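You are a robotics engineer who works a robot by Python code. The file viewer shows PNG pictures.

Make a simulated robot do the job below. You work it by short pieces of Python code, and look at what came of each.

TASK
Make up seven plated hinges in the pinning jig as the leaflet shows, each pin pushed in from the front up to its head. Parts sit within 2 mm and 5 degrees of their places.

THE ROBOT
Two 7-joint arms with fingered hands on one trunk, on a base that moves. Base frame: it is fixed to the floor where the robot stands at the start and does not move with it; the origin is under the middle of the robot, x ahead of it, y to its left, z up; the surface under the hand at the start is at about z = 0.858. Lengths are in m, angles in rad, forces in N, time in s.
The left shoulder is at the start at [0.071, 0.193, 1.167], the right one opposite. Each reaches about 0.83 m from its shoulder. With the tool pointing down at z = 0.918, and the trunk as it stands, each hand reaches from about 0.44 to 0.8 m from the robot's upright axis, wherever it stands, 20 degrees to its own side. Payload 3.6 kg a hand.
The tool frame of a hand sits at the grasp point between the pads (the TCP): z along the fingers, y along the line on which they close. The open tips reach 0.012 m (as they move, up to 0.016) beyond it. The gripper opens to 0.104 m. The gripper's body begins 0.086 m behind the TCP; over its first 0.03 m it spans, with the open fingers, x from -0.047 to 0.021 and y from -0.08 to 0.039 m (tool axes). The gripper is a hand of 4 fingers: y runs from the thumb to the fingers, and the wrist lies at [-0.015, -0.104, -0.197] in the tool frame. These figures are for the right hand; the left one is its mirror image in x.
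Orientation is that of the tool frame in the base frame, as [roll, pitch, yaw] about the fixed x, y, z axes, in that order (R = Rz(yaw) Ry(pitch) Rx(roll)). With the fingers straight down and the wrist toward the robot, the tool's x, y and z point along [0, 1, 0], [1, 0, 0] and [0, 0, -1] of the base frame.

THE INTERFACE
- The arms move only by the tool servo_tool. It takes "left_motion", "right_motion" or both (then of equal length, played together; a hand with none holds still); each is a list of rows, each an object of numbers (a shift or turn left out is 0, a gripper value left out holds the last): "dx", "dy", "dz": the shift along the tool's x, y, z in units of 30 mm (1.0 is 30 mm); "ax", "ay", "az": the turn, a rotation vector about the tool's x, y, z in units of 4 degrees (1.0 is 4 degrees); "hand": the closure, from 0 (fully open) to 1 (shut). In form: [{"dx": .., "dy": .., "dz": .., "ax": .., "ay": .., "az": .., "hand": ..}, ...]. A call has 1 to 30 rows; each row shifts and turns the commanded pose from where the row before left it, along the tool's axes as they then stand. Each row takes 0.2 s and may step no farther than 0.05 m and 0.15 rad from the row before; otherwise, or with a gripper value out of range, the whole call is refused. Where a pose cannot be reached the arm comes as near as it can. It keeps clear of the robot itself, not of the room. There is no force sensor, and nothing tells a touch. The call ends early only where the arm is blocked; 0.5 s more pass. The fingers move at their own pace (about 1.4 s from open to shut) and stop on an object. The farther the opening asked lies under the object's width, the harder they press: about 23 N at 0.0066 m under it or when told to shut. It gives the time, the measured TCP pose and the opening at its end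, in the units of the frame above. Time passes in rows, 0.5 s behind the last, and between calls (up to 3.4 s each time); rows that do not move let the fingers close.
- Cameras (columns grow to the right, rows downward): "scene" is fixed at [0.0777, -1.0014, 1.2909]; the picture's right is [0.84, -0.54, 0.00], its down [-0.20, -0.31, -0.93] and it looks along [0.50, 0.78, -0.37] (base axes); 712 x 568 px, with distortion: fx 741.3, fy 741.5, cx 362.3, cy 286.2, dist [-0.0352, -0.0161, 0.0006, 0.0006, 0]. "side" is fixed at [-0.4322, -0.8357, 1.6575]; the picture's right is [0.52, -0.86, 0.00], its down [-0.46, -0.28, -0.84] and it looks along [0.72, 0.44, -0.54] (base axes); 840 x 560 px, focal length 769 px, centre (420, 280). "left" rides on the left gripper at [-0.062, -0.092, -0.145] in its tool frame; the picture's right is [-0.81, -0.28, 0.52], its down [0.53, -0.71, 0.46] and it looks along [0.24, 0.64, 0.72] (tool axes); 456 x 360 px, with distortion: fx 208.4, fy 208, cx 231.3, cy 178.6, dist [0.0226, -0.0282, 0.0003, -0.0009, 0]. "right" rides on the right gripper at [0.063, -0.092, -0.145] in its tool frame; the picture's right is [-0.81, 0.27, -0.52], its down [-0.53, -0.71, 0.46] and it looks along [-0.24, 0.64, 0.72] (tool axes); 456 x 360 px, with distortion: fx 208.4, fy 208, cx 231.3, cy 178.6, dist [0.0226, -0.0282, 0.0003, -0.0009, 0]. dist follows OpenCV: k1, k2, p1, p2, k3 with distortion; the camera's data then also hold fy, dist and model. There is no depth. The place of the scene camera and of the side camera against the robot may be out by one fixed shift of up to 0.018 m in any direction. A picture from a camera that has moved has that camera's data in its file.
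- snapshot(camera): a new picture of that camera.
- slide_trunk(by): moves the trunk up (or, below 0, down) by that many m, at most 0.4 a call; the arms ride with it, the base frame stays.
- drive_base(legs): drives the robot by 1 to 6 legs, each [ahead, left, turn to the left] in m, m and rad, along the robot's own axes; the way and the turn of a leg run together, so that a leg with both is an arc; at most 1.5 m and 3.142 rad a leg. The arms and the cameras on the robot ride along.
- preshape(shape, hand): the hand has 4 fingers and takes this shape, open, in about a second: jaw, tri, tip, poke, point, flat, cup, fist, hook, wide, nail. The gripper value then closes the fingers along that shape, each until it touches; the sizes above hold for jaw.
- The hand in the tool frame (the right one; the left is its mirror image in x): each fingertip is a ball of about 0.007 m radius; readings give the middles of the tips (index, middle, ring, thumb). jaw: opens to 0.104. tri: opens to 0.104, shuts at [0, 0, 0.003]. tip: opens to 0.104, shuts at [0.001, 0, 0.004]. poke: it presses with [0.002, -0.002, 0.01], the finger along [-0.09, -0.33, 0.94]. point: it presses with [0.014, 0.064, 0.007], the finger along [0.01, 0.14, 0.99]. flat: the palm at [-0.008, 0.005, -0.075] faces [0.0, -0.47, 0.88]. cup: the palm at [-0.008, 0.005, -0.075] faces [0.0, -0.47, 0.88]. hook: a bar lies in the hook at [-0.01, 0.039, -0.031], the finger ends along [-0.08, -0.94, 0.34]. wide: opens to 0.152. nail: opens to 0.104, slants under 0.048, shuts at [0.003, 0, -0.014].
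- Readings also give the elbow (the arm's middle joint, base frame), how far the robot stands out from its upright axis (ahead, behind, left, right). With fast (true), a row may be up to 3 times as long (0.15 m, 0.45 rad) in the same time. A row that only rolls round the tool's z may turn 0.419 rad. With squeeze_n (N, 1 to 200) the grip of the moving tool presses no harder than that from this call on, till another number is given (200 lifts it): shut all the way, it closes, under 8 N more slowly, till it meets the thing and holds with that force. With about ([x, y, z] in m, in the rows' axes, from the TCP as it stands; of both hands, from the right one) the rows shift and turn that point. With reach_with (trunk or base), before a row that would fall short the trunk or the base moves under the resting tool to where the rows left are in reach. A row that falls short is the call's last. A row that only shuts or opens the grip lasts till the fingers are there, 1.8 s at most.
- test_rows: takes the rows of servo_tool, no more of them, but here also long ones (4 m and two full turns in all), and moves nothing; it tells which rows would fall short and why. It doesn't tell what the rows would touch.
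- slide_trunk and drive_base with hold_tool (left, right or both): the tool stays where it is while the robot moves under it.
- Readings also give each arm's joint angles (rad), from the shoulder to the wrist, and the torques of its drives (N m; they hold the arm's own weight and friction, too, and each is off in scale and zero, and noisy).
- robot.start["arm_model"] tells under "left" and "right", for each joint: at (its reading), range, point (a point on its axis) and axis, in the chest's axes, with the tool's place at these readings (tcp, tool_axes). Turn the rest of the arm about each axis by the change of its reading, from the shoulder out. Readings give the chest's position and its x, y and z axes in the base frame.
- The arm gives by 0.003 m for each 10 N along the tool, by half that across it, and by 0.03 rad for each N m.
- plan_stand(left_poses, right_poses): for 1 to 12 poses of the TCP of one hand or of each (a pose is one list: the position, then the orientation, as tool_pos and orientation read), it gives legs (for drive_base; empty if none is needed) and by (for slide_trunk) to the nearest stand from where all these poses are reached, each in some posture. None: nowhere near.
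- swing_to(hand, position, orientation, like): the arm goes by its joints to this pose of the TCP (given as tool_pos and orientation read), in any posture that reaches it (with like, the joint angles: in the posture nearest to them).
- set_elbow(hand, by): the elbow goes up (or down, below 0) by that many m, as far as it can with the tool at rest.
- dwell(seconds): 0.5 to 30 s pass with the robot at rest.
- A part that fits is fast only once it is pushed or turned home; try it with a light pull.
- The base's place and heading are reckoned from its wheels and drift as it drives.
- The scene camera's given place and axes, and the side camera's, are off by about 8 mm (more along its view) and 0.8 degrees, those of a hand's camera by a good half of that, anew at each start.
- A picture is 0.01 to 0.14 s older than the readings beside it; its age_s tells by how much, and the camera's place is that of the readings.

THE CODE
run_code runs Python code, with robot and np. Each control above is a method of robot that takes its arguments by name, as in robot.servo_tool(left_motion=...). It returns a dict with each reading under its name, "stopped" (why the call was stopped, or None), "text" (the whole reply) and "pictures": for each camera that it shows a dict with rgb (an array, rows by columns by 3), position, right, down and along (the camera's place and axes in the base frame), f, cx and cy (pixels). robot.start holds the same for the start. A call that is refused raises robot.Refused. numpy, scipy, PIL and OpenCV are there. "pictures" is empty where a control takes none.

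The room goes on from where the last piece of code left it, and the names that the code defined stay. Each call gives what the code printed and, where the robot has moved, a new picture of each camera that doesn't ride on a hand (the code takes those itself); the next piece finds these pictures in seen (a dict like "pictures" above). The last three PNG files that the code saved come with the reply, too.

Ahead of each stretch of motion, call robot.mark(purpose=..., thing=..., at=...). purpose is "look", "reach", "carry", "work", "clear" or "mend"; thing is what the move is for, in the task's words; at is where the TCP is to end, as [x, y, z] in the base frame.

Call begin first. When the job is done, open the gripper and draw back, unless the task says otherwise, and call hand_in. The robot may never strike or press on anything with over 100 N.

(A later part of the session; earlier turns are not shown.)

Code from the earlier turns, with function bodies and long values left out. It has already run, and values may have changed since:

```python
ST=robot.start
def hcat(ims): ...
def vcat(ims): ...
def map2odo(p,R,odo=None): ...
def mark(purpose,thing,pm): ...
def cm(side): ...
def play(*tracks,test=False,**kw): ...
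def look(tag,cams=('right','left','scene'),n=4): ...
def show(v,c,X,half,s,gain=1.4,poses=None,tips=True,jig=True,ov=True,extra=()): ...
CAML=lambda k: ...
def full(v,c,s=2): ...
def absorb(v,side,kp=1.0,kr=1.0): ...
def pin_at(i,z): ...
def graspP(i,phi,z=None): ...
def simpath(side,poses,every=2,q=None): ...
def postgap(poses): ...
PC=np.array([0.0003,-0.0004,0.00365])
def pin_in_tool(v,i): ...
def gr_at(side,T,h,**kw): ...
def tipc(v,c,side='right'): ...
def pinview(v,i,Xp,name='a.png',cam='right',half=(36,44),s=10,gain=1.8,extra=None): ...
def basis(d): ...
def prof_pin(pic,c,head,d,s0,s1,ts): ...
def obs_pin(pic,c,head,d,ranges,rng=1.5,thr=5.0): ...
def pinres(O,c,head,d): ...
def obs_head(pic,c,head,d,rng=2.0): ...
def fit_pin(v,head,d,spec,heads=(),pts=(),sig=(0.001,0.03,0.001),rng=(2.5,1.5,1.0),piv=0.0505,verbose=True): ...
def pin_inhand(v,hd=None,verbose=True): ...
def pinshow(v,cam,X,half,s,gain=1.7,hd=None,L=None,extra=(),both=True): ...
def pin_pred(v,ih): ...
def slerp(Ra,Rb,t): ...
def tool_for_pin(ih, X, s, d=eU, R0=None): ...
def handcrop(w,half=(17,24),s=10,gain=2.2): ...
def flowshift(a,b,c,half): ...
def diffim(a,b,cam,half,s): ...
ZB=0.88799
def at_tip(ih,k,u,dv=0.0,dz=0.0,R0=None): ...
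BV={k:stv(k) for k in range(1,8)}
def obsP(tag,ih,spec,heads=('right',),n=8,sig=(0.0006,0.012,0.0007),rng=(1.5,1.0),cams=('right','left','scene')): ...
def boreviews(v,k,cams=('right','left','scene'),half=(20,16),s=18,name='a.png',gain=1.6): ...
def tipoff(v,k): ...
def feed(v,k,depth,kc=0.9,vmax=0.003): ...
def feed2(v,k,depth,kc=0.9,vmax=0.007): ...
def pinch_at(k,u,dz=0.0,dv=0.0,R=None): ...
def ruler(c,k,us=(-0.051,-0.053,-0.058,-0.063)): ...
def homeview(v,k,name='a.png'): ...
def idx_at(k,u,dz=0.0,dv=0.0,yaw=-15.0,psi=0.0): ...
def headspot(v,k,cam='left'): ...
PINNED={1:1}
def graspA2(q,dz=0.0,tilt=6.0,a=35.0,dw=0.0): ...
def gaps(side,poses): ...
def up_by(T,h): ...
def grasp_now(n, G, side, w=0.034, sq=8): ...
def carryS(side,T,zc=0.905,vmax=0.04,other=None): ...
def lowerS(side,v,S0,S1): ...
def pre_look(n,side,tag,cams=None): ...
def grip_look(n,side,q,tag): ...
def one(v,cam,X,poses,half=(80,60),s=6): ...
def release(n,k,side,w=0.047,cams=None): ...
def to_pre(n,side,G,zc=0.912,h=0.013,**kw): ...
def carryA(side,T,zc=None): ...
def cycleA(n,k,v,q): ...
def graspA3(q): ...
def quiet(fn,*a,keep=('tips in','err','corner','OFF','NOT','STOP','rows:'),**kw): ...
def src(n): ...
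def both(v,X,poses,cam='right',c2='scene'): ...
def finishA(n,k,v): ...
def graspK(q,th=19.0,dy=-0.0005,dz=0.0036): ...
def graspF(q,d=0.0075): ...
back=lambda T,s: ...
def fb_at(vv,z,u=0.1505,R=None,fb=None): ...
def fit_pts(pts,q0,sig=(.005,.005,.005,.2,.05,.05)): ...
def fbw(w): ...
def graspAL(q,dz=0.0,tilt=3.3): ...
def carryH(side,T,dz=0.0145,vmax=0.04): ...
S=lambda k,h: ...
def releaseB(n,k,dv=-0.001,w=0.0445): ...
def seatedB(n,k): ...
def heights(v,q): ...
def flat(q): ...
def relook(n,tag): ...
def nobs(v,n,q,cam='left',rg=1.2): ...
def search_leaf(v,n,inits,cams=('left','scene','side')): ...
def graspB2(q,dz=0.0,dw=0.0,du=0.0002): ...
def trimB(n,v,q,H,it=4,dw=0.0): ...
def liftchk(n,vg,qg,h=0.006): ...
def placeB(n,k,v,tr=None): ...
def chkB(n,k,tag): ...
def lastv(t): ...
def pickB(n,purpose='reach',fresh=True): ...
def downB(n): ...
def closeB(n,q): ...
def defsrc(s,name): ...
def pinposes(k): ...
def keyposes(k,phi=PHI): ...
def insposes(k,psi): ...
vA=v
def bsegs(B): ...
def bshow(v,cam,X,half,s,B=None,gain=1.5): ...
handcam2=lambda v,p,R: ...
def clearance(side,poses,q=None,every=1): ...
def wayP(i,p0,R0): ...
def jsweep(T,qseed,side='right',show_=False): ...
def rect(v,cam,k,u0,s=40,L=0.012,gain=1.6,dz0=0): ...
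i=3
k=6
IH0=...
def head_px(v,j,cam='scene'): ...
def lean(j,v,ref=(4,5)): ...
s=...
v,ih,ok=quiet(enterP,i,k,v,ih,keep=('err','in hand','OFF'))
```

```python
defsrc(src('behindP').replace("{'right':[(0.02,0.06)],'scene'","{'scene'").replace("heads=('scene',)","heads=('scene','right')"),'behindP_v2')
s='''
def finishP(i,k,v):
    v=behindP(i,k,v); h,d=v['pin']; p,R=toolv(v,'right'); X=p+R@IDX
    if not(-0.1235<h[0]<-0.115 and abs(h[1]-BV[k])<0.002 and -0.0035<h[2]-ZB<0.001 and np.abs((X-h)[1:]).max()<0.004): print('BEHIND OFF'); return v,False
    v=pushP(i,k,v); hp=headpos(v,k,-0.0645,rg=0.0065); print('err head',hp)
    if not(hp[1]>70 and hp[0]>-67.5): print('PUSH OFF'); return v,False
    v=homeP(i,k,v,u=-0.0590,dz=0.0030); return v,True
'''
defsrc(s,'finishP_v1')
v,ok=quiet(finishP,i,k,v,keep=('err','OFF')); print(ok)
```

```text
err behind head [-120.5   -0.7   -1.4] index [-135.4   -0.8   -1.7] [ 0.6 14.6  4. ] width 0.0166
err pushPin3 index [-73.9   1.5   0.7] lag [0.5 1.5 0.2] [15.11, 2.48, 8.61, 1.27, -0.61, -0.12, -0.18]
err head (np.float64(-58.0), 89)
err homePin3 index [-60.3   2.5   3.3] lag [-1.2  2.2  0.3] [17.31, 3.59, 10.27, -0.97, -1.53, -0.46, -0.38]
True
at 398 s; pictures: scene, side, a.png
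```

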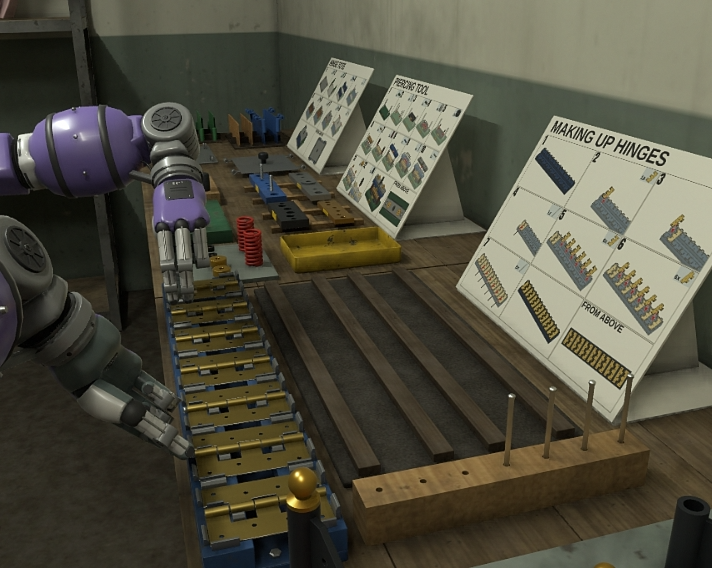

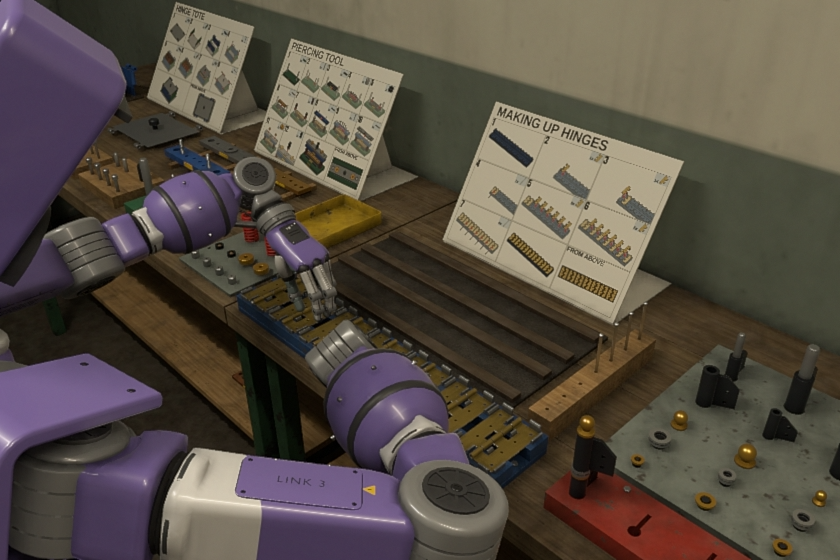

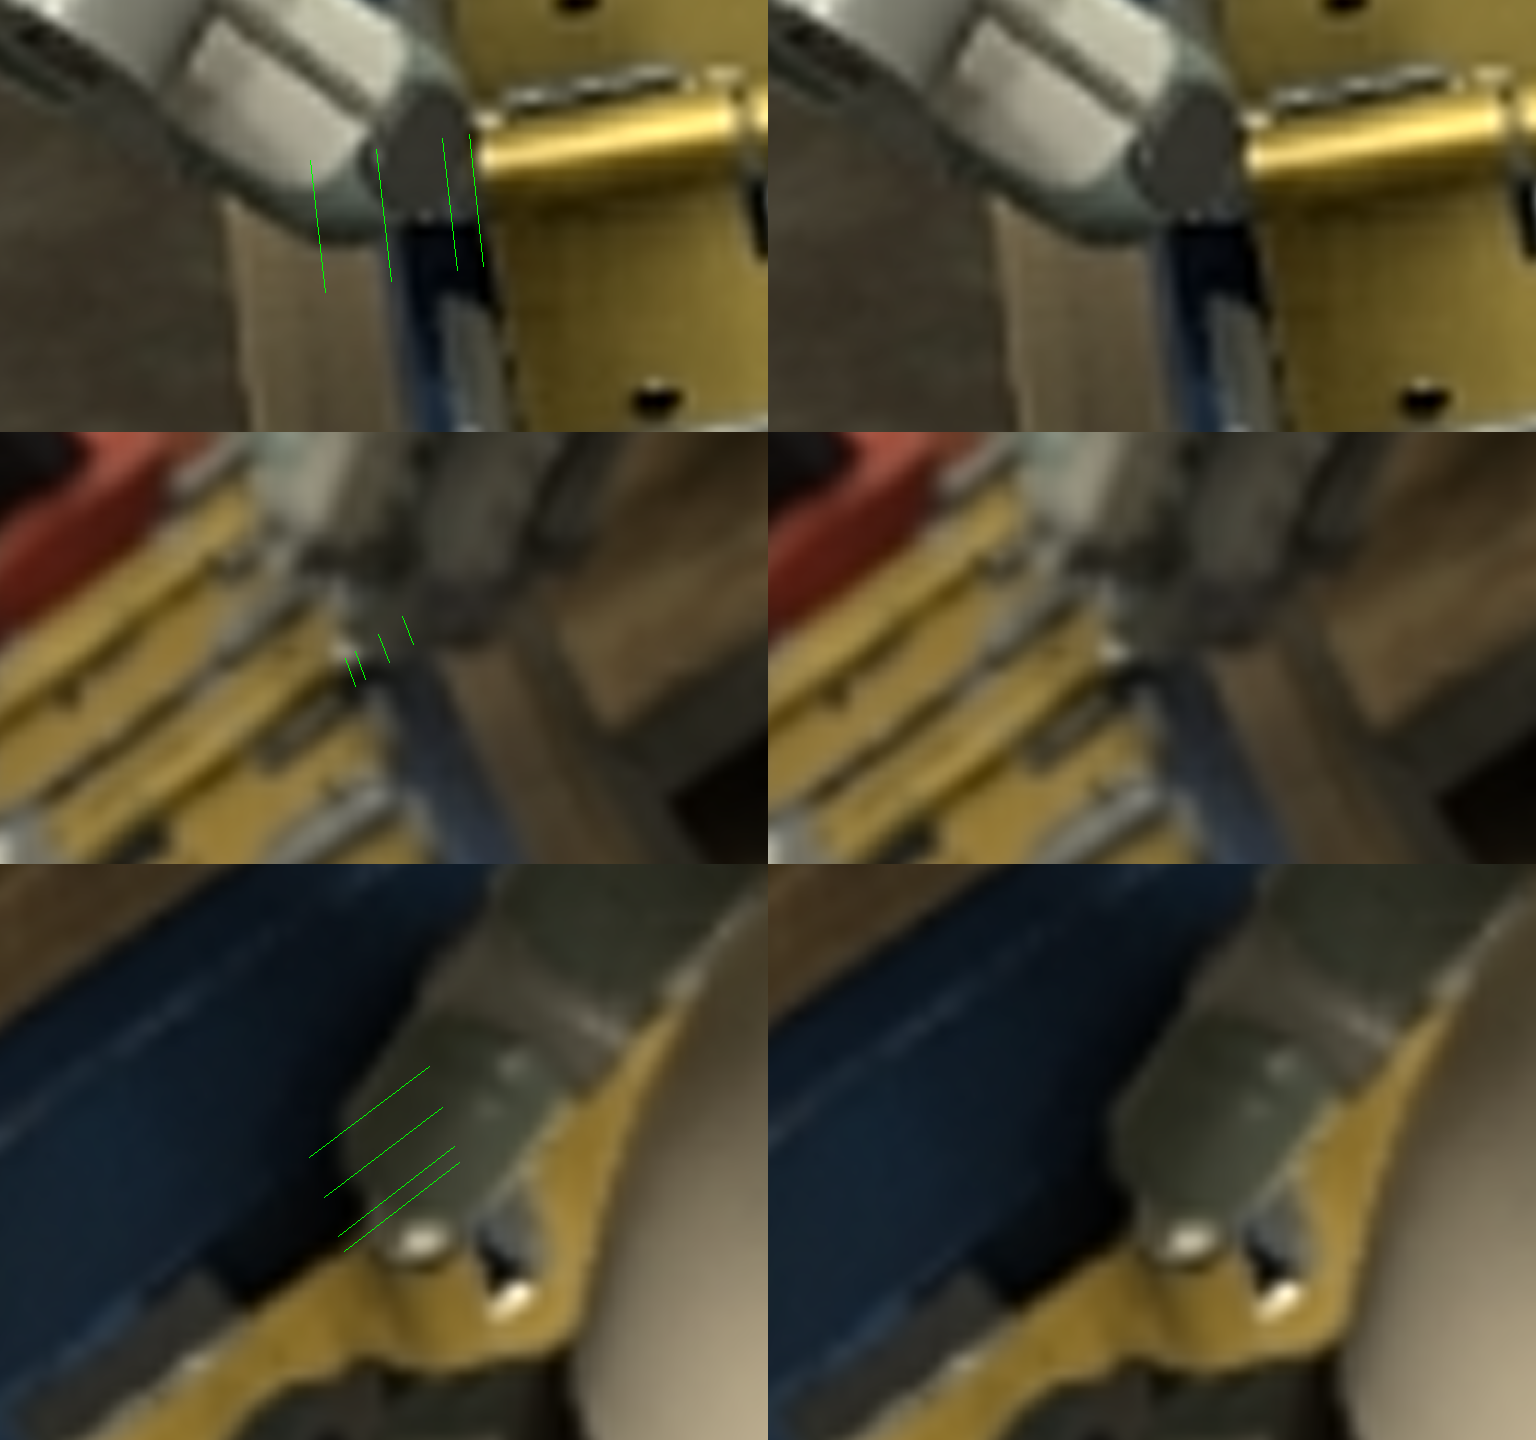

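```python
p0,R0=cm('right'); mark('clear','pin',p0+[-0.02,0,0.003]); play(('right',[map2odo(p0+[-0.002,0,0],R0),map2odo(p0+[-0.006,0,0],R0),map2odo(p0+[-0.02,0,0.003],R0)],{}))
v=seeI('offPin%d'%i,k,-0.053); print(headspot(v,k,'scene'),headpos(v,k,-0.055,rg=0.004))
def hinge_cmp(v,k,ref=None,name='b.png'):
    ref=ref or vA; X=[0,BV[k],ZB]; vcat([show(x,'scene',X,(80,42),9,ov=False,gain=1.6) for x in (ref,v)]).save(name)
hinge_cmp(v,k)
```

```text
right t 398.8 tcp [ -84.1 -182.2  905. ] meas-cmd mm [-2.6  2.2  0.2] mrad [-5.   0.7 -8.5] width 13.8 elbow [-0.31 -0.46  1.11]
   q [1.68, 1.07, -1.43, 2.21, 0.75, -1.24, -0.61] tips [[-0.7, 12.9, 3.9], [-8.4, -3.8, -46.5], [0.4, -15.7, 2.8]]
err offPin3 index [-78.1  -0.1   5.8] lag [ 0.9 -0.3 -0.2] [14.36, 1.12, 8.28, 1.51, -0.39, 0.11, -0.14]
(np.float64(-53.4), 186) (np.float64(-53.0), 169)
at 399 s; pictures: scene, side, a.png, b.png
```

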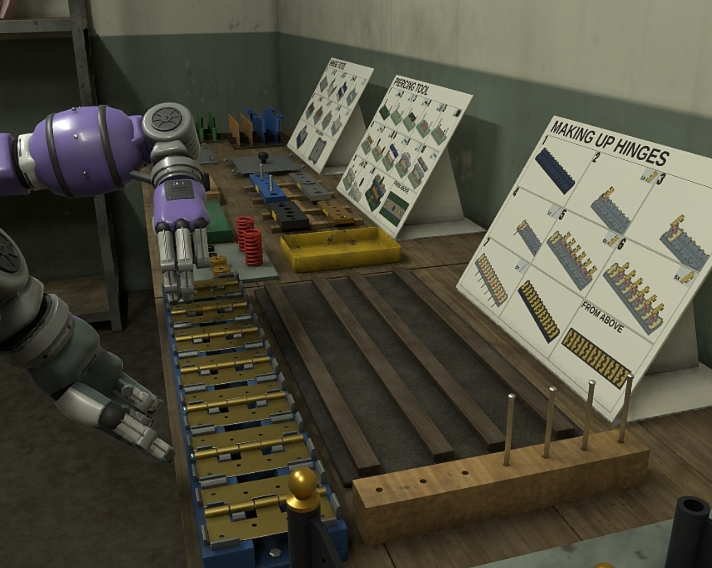

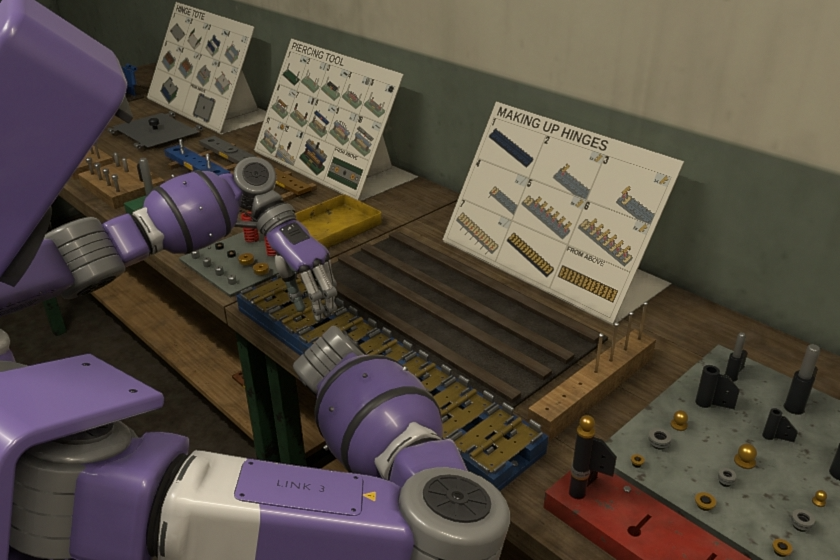

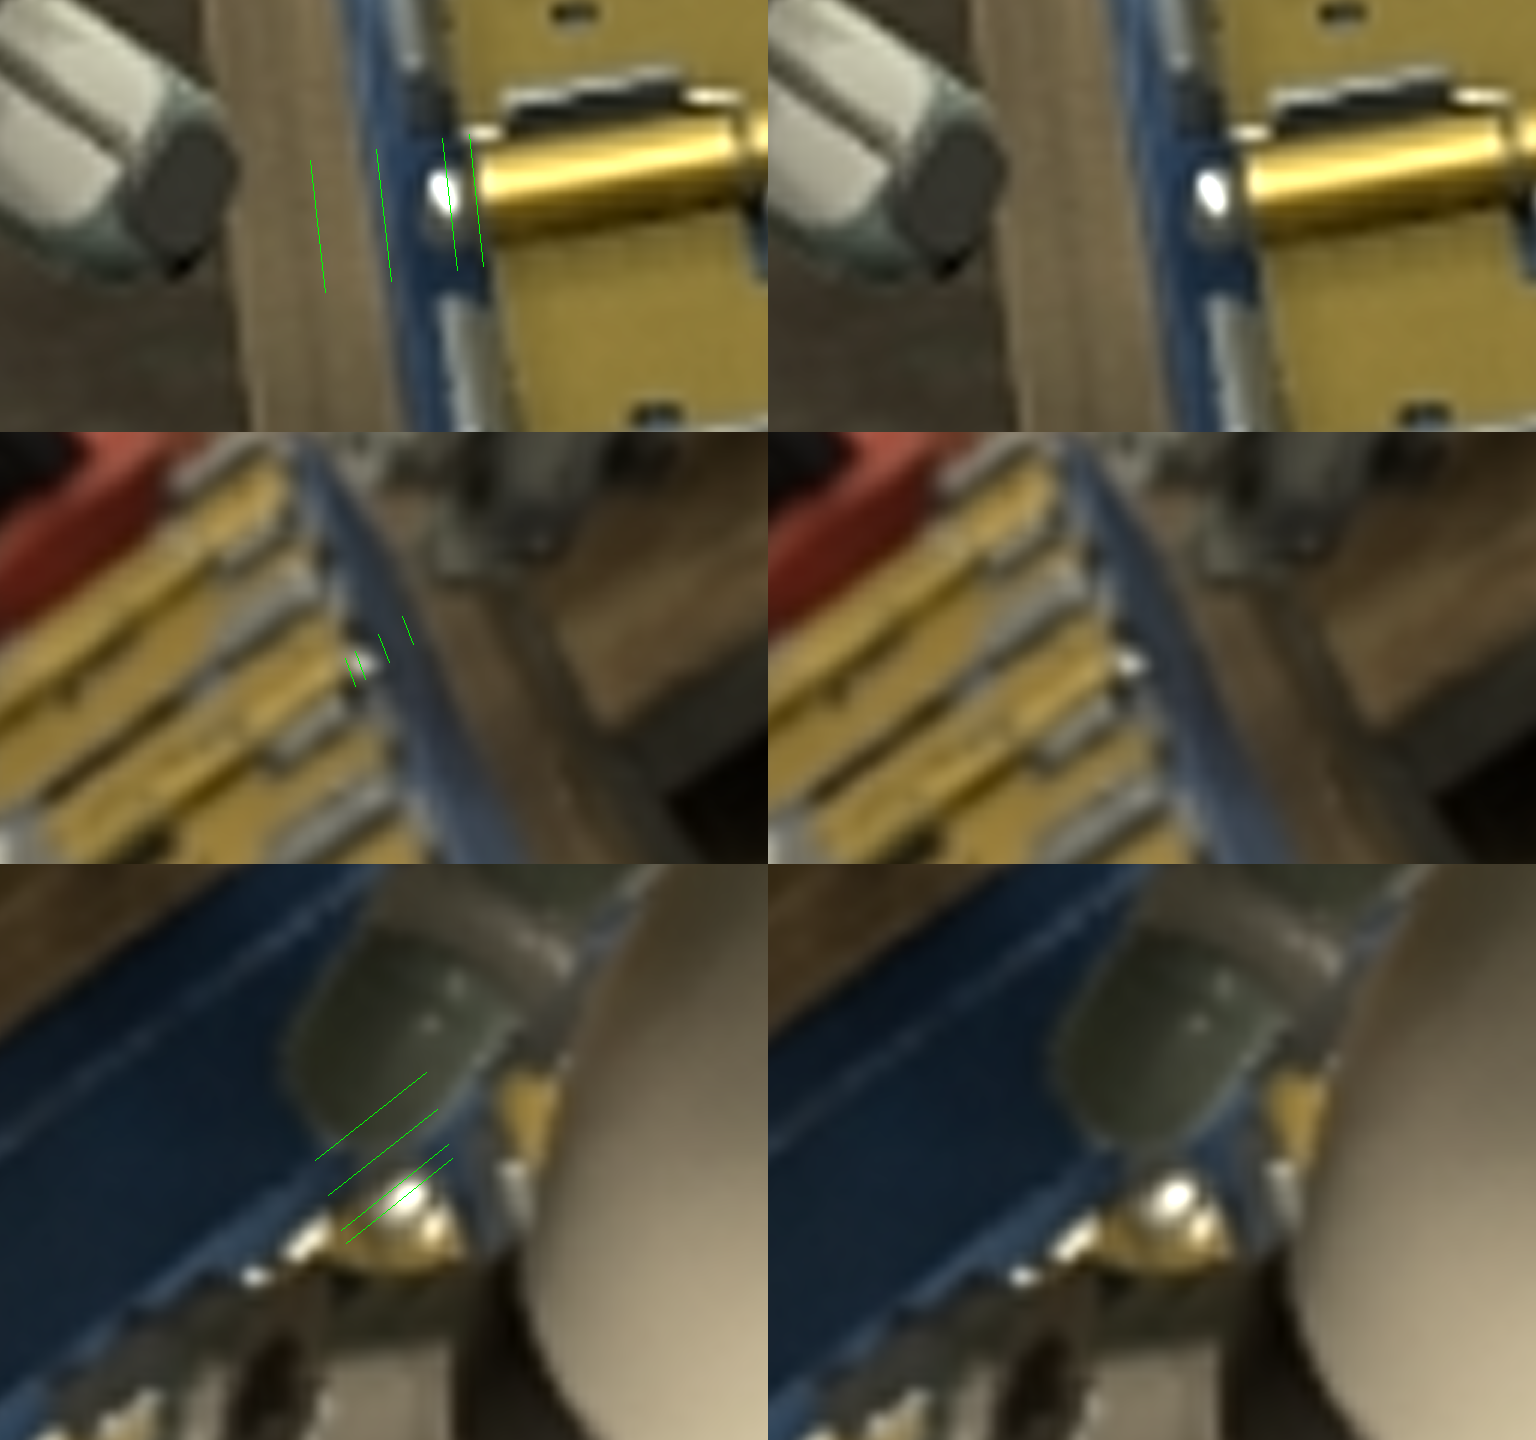

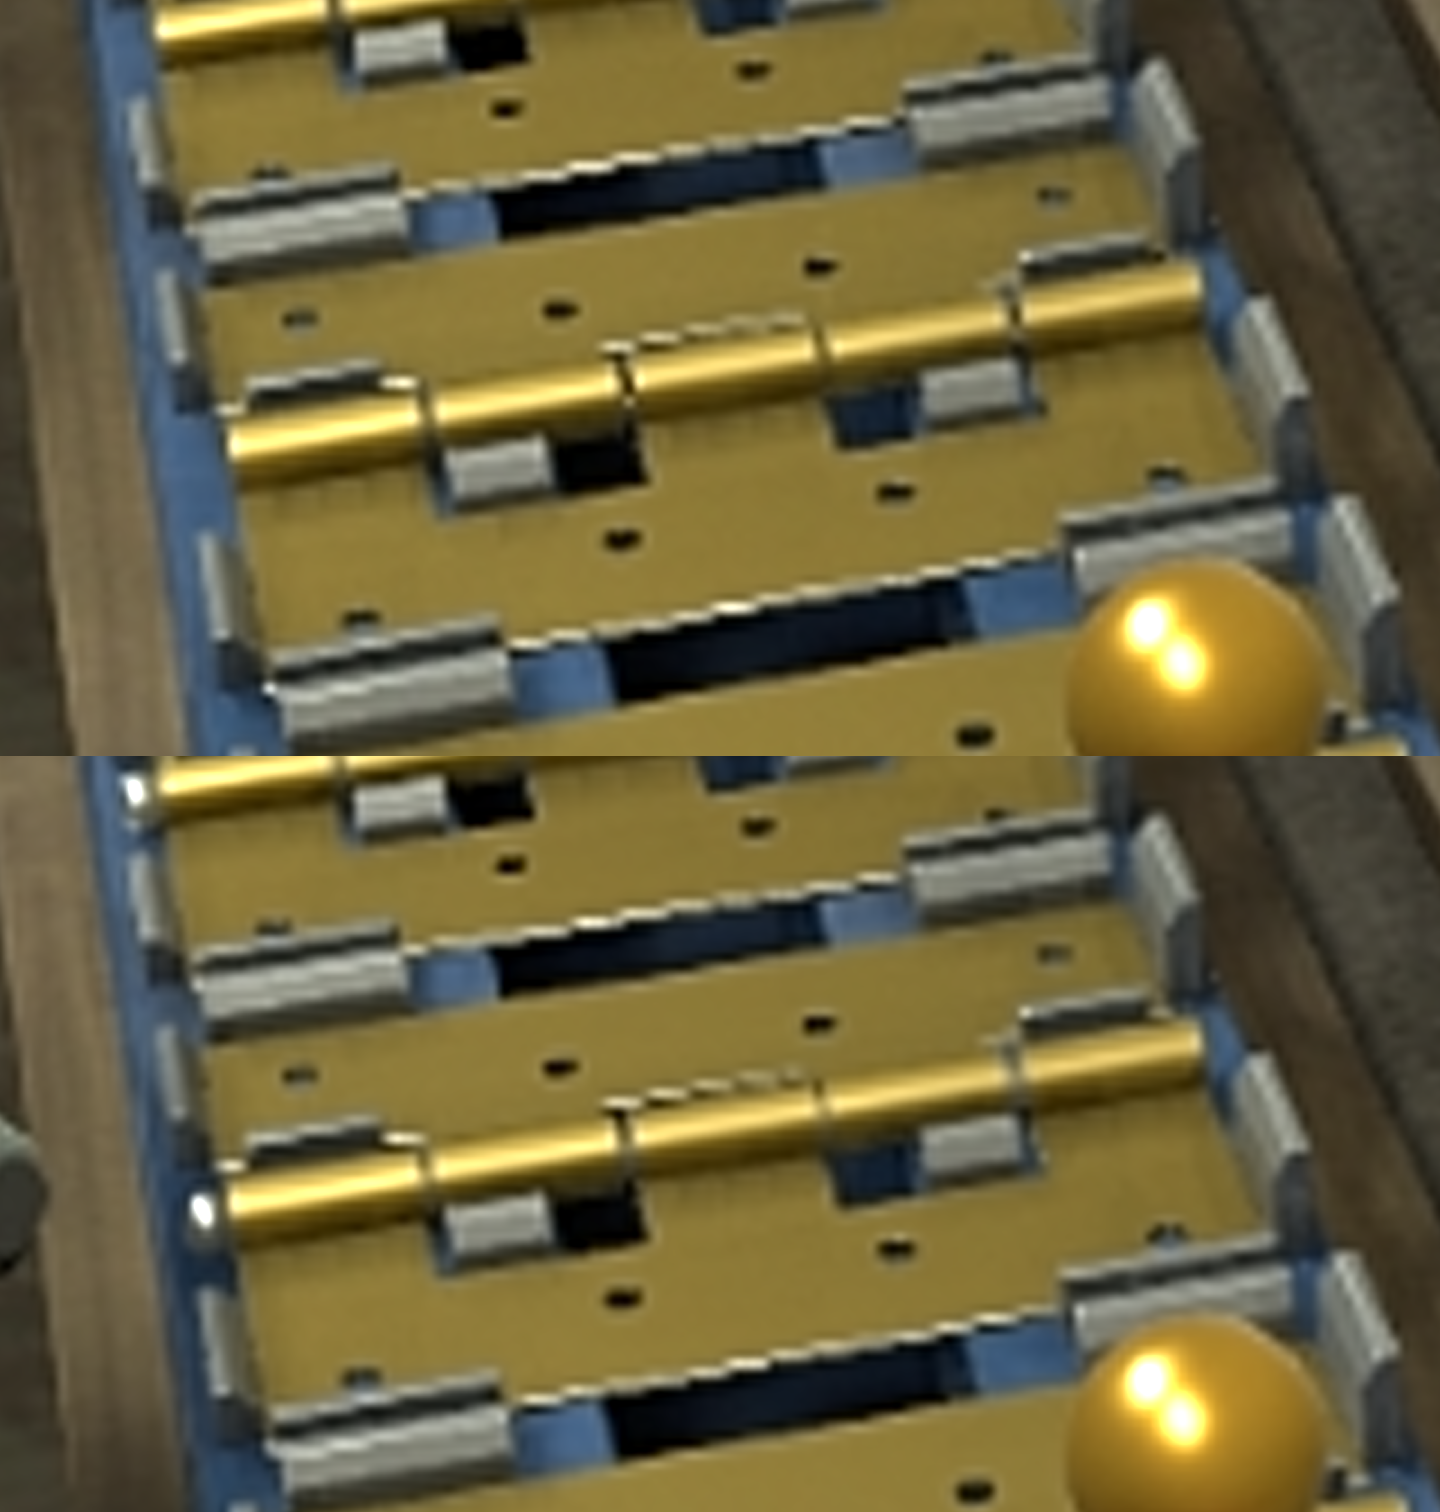

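```python
PINNED[6]=3
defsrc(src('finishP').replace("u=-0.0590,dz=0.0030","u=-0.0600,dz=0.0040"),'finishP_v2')
s='''
def getP(i,k,v,**kw):
    v,ih,ok=takeP(i,v,kw.get('phi'))
    if not ok: return v,ih,False
    pinpic(v).save('b.png'); f=np.array(ST['right_fingertips']); sh,m=idxshift(v); print('err grip index shift',sh,m)
    if not(-2<sh[1]<2.1 and abs(sh[0])<1.6 and m>0.6): print('GRIP OFF'); return v,ih,False
    v,ok=liftP(i,k,ih)
    if not ok: print('LIFT OFF'); pinpic(v).save('b.png'); return v,ih,False
    if not carryP(i,k,IH0,mid=kw.get('mid')): return v,ih,False
    v,ih=hoverP(i,k,IH0); return v,ih,True
'''
defsrc(s,'getP_v1')
IH0=(PC+0.0005*OUT+[0,-0.0003,0]+0.0502*np.array([np.sqrt(.5),0,-np.sqrt(.5)]),np.array([-np.sqrt(.5),-0.012,np.sqrt(.5)])/np.sqrt(1+0.012**2))
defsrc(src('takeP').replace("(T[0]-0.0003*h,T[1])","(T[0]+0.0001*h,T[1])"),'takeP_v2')
absorb(v,'right',0.8,[.3,.3,.3]); print(np.round(lean(4,look('lean4',('scene','side'),n=6),None),2))
i=4;k=7
v=quiet(fetchP,i,keep=('err','NOT','rows:'))
if v is not None:
    v,ih,ok=quiet(getP,i,k,v,keep=('err pin','err grip','err lift','err hand','in hand','OFF','NOT','post','rows:')); print(ok)
```

```text
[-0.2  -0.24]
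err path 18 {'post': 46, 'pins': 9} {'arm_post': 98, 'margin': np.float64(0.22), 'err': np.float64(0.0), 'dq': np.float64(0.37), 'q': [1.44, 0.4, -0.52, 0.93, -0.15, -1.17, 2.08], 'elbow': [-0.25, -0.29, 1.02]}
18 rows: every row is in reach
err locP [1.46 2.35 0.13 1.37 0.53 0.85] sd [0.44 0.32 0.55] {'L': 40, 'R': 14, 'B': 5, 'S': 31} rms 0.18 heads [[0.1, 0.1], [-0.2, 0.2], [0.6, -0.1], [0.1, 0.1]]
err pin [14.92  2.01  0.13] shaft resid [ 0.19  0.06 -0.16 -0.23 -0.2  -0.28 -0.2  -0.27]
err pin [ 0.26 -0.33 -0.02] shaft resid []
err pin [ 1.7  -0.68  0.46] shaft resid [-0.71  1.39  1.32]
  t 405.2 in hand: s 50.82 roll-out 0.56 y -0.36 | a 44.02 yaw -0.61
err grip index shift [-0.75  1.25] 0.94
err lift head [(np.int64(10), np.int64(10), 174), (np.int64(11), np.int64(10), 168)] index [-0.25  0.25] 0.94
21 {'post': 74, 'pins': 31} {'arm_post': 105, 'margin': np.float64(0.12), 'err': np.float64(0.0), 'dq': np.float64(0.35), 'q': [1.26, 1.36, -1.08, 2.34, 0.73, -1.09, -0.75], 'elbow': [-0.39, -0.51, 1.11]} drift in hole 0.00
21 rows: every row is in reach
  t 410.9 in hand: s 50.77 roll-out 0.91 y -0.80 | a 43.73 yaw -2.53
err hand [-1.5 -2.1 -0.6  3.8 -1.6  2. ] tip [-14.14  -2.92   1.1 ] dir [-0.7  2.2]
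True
at 411 s; pictures: scene, side, b.png, a.png
```

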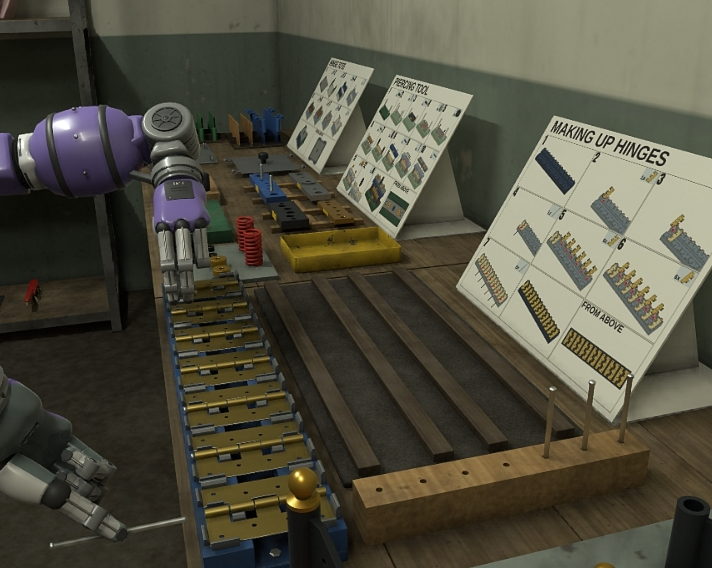

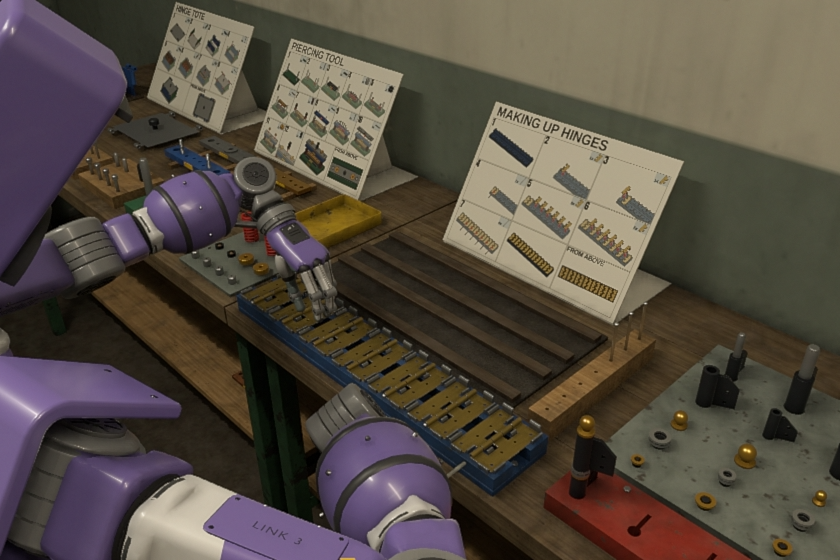

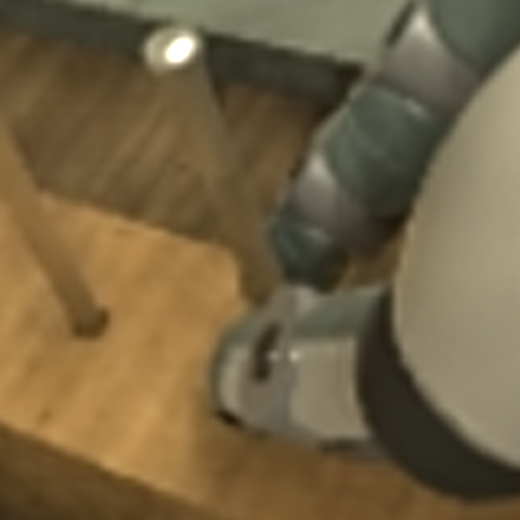

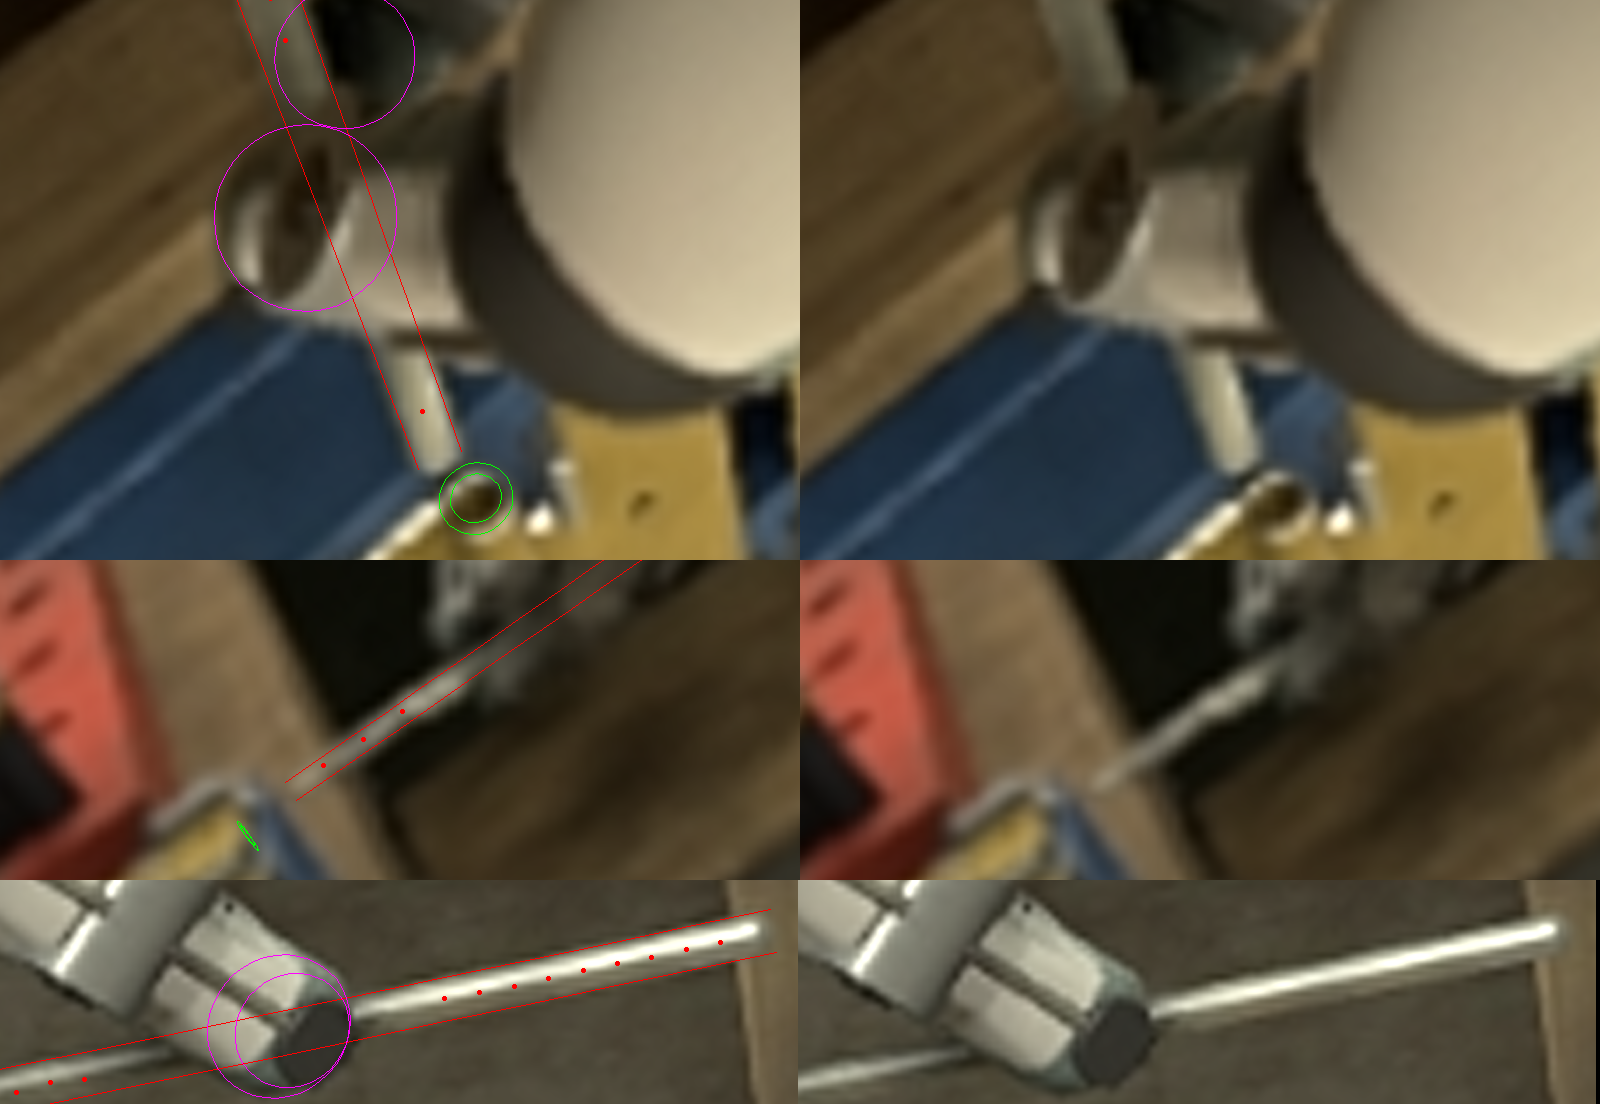

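```python
v,ih,ok=quiet(enterP,i,k,v,ih,keep=('err','in hand','OFF')); print(ok)
```

```text
t 412.0 in hand: s 51.21 roll-out 0.77 y -1.06 | a 43.94 yaw -2.41
err hand [ 0.5 -0.9 -0.3  0.3  0.5 -2.3] tip [-2.94 -1.22 -0.3 ] dir [-0.1 -0.3]
NEAR OFF
False
at 412 s; pictures: scene, side, a.png
```

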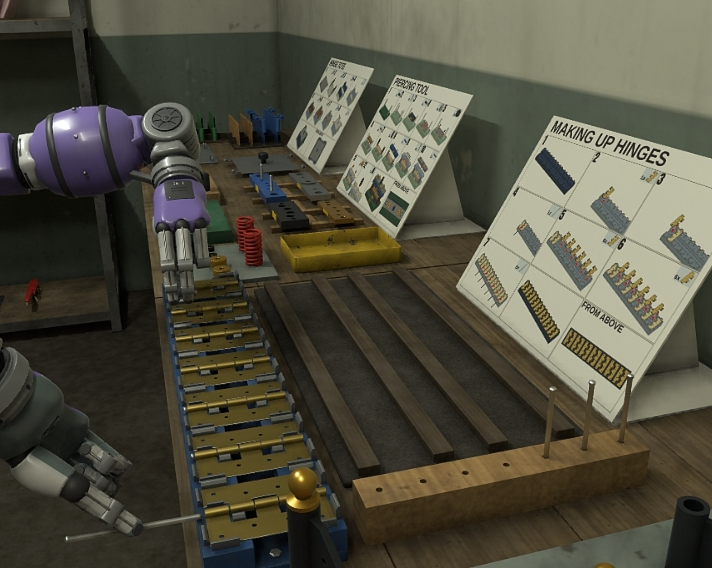

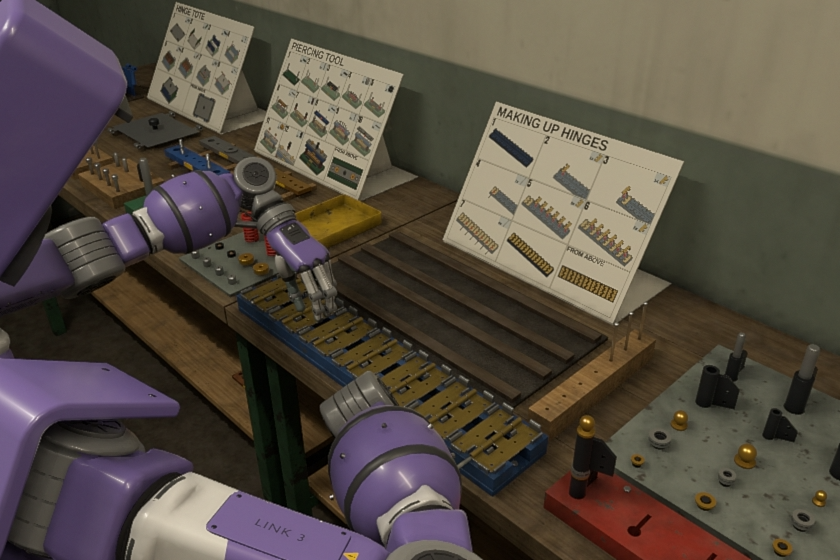

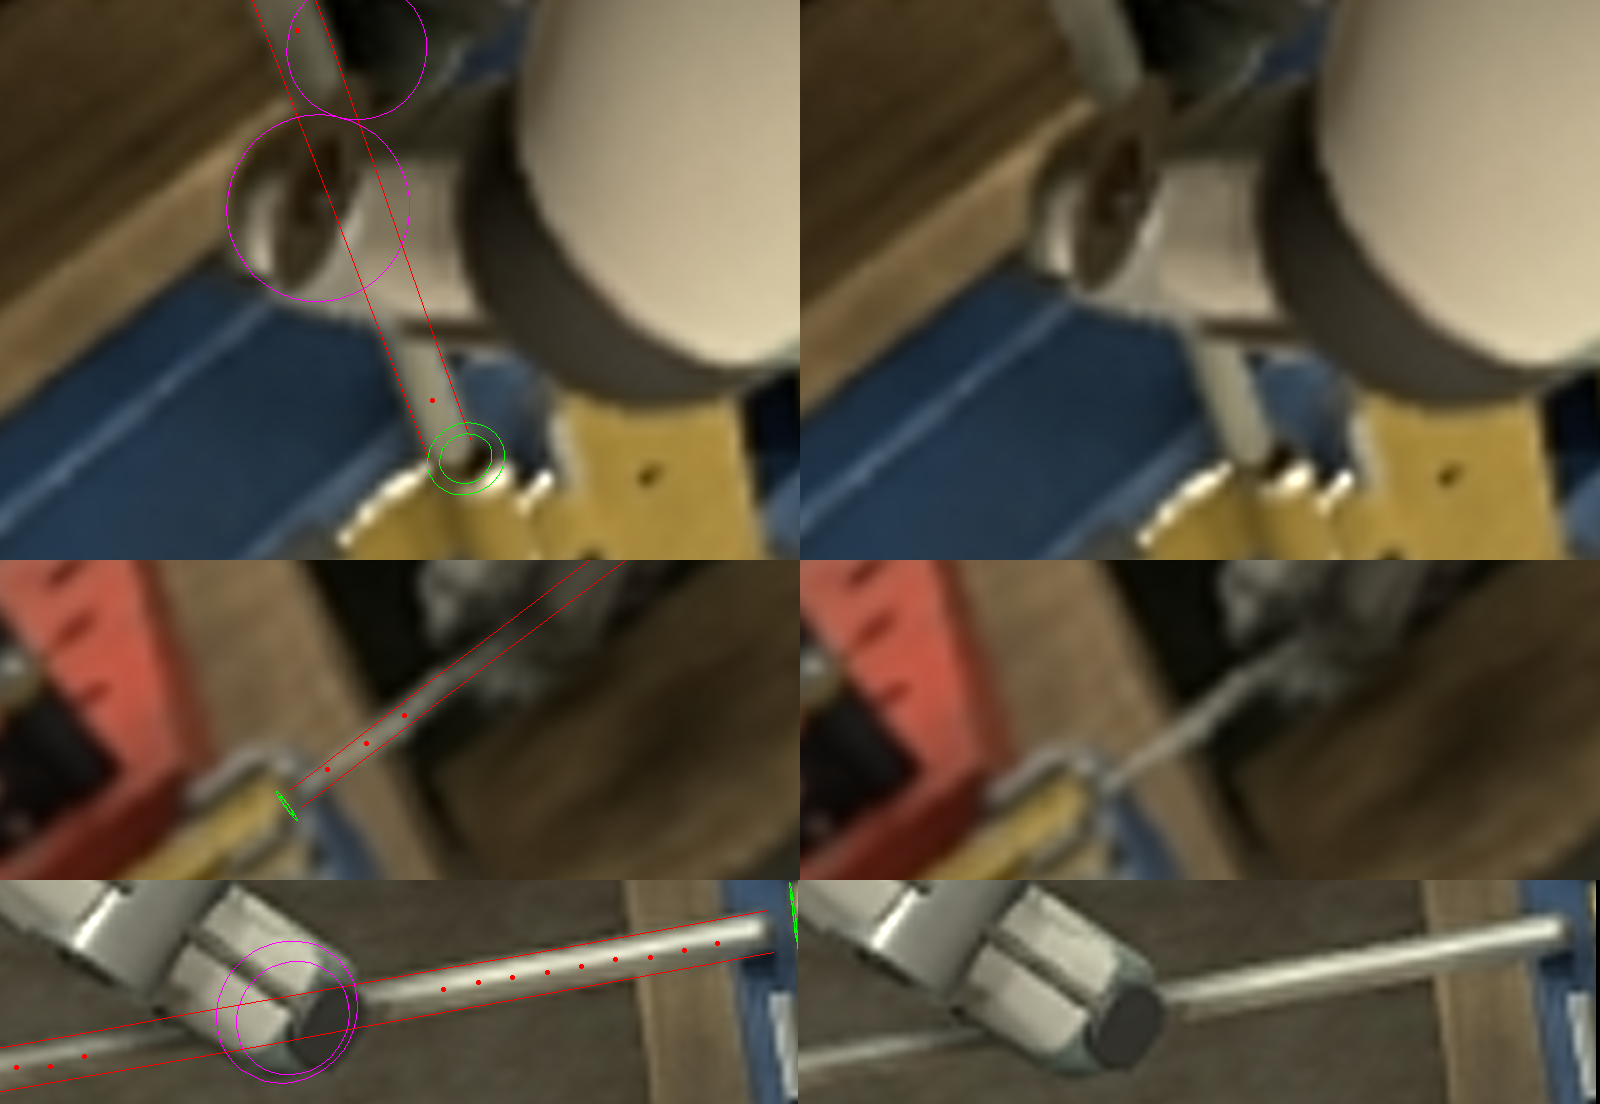

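```python
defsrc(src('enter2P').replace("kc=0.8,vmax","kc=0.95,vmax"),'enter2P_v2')
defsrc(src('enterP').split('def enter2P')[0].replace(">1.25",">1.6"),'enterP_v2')
v,ih,ok=quiet(enter2P,i,k,v,ih,keep=('err','in hand','OFF')); print(ok)
if ok: v,ok=quiet(finishP,i,k,v,keep=('err','OFF')); print(ok)
import os
if os.path.exists('b.png'): os.remove('b.png')
```

```text
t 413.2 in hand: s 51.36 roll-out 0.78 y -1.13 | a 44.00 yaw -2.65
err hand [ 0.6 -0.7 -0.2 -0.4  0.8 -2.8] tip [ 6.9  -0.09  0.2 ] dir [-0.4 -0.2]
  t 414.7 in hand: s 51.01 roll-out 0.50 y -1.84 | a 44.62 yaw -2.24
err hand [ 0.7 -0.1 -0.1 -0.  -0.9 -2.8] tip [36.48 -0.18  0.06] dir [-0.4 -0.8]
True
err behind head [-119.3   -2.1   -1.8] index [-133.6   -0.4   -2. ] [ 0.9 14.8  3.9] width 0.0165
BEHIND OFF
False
at 417 s; pictures: scene, side, a.png
```

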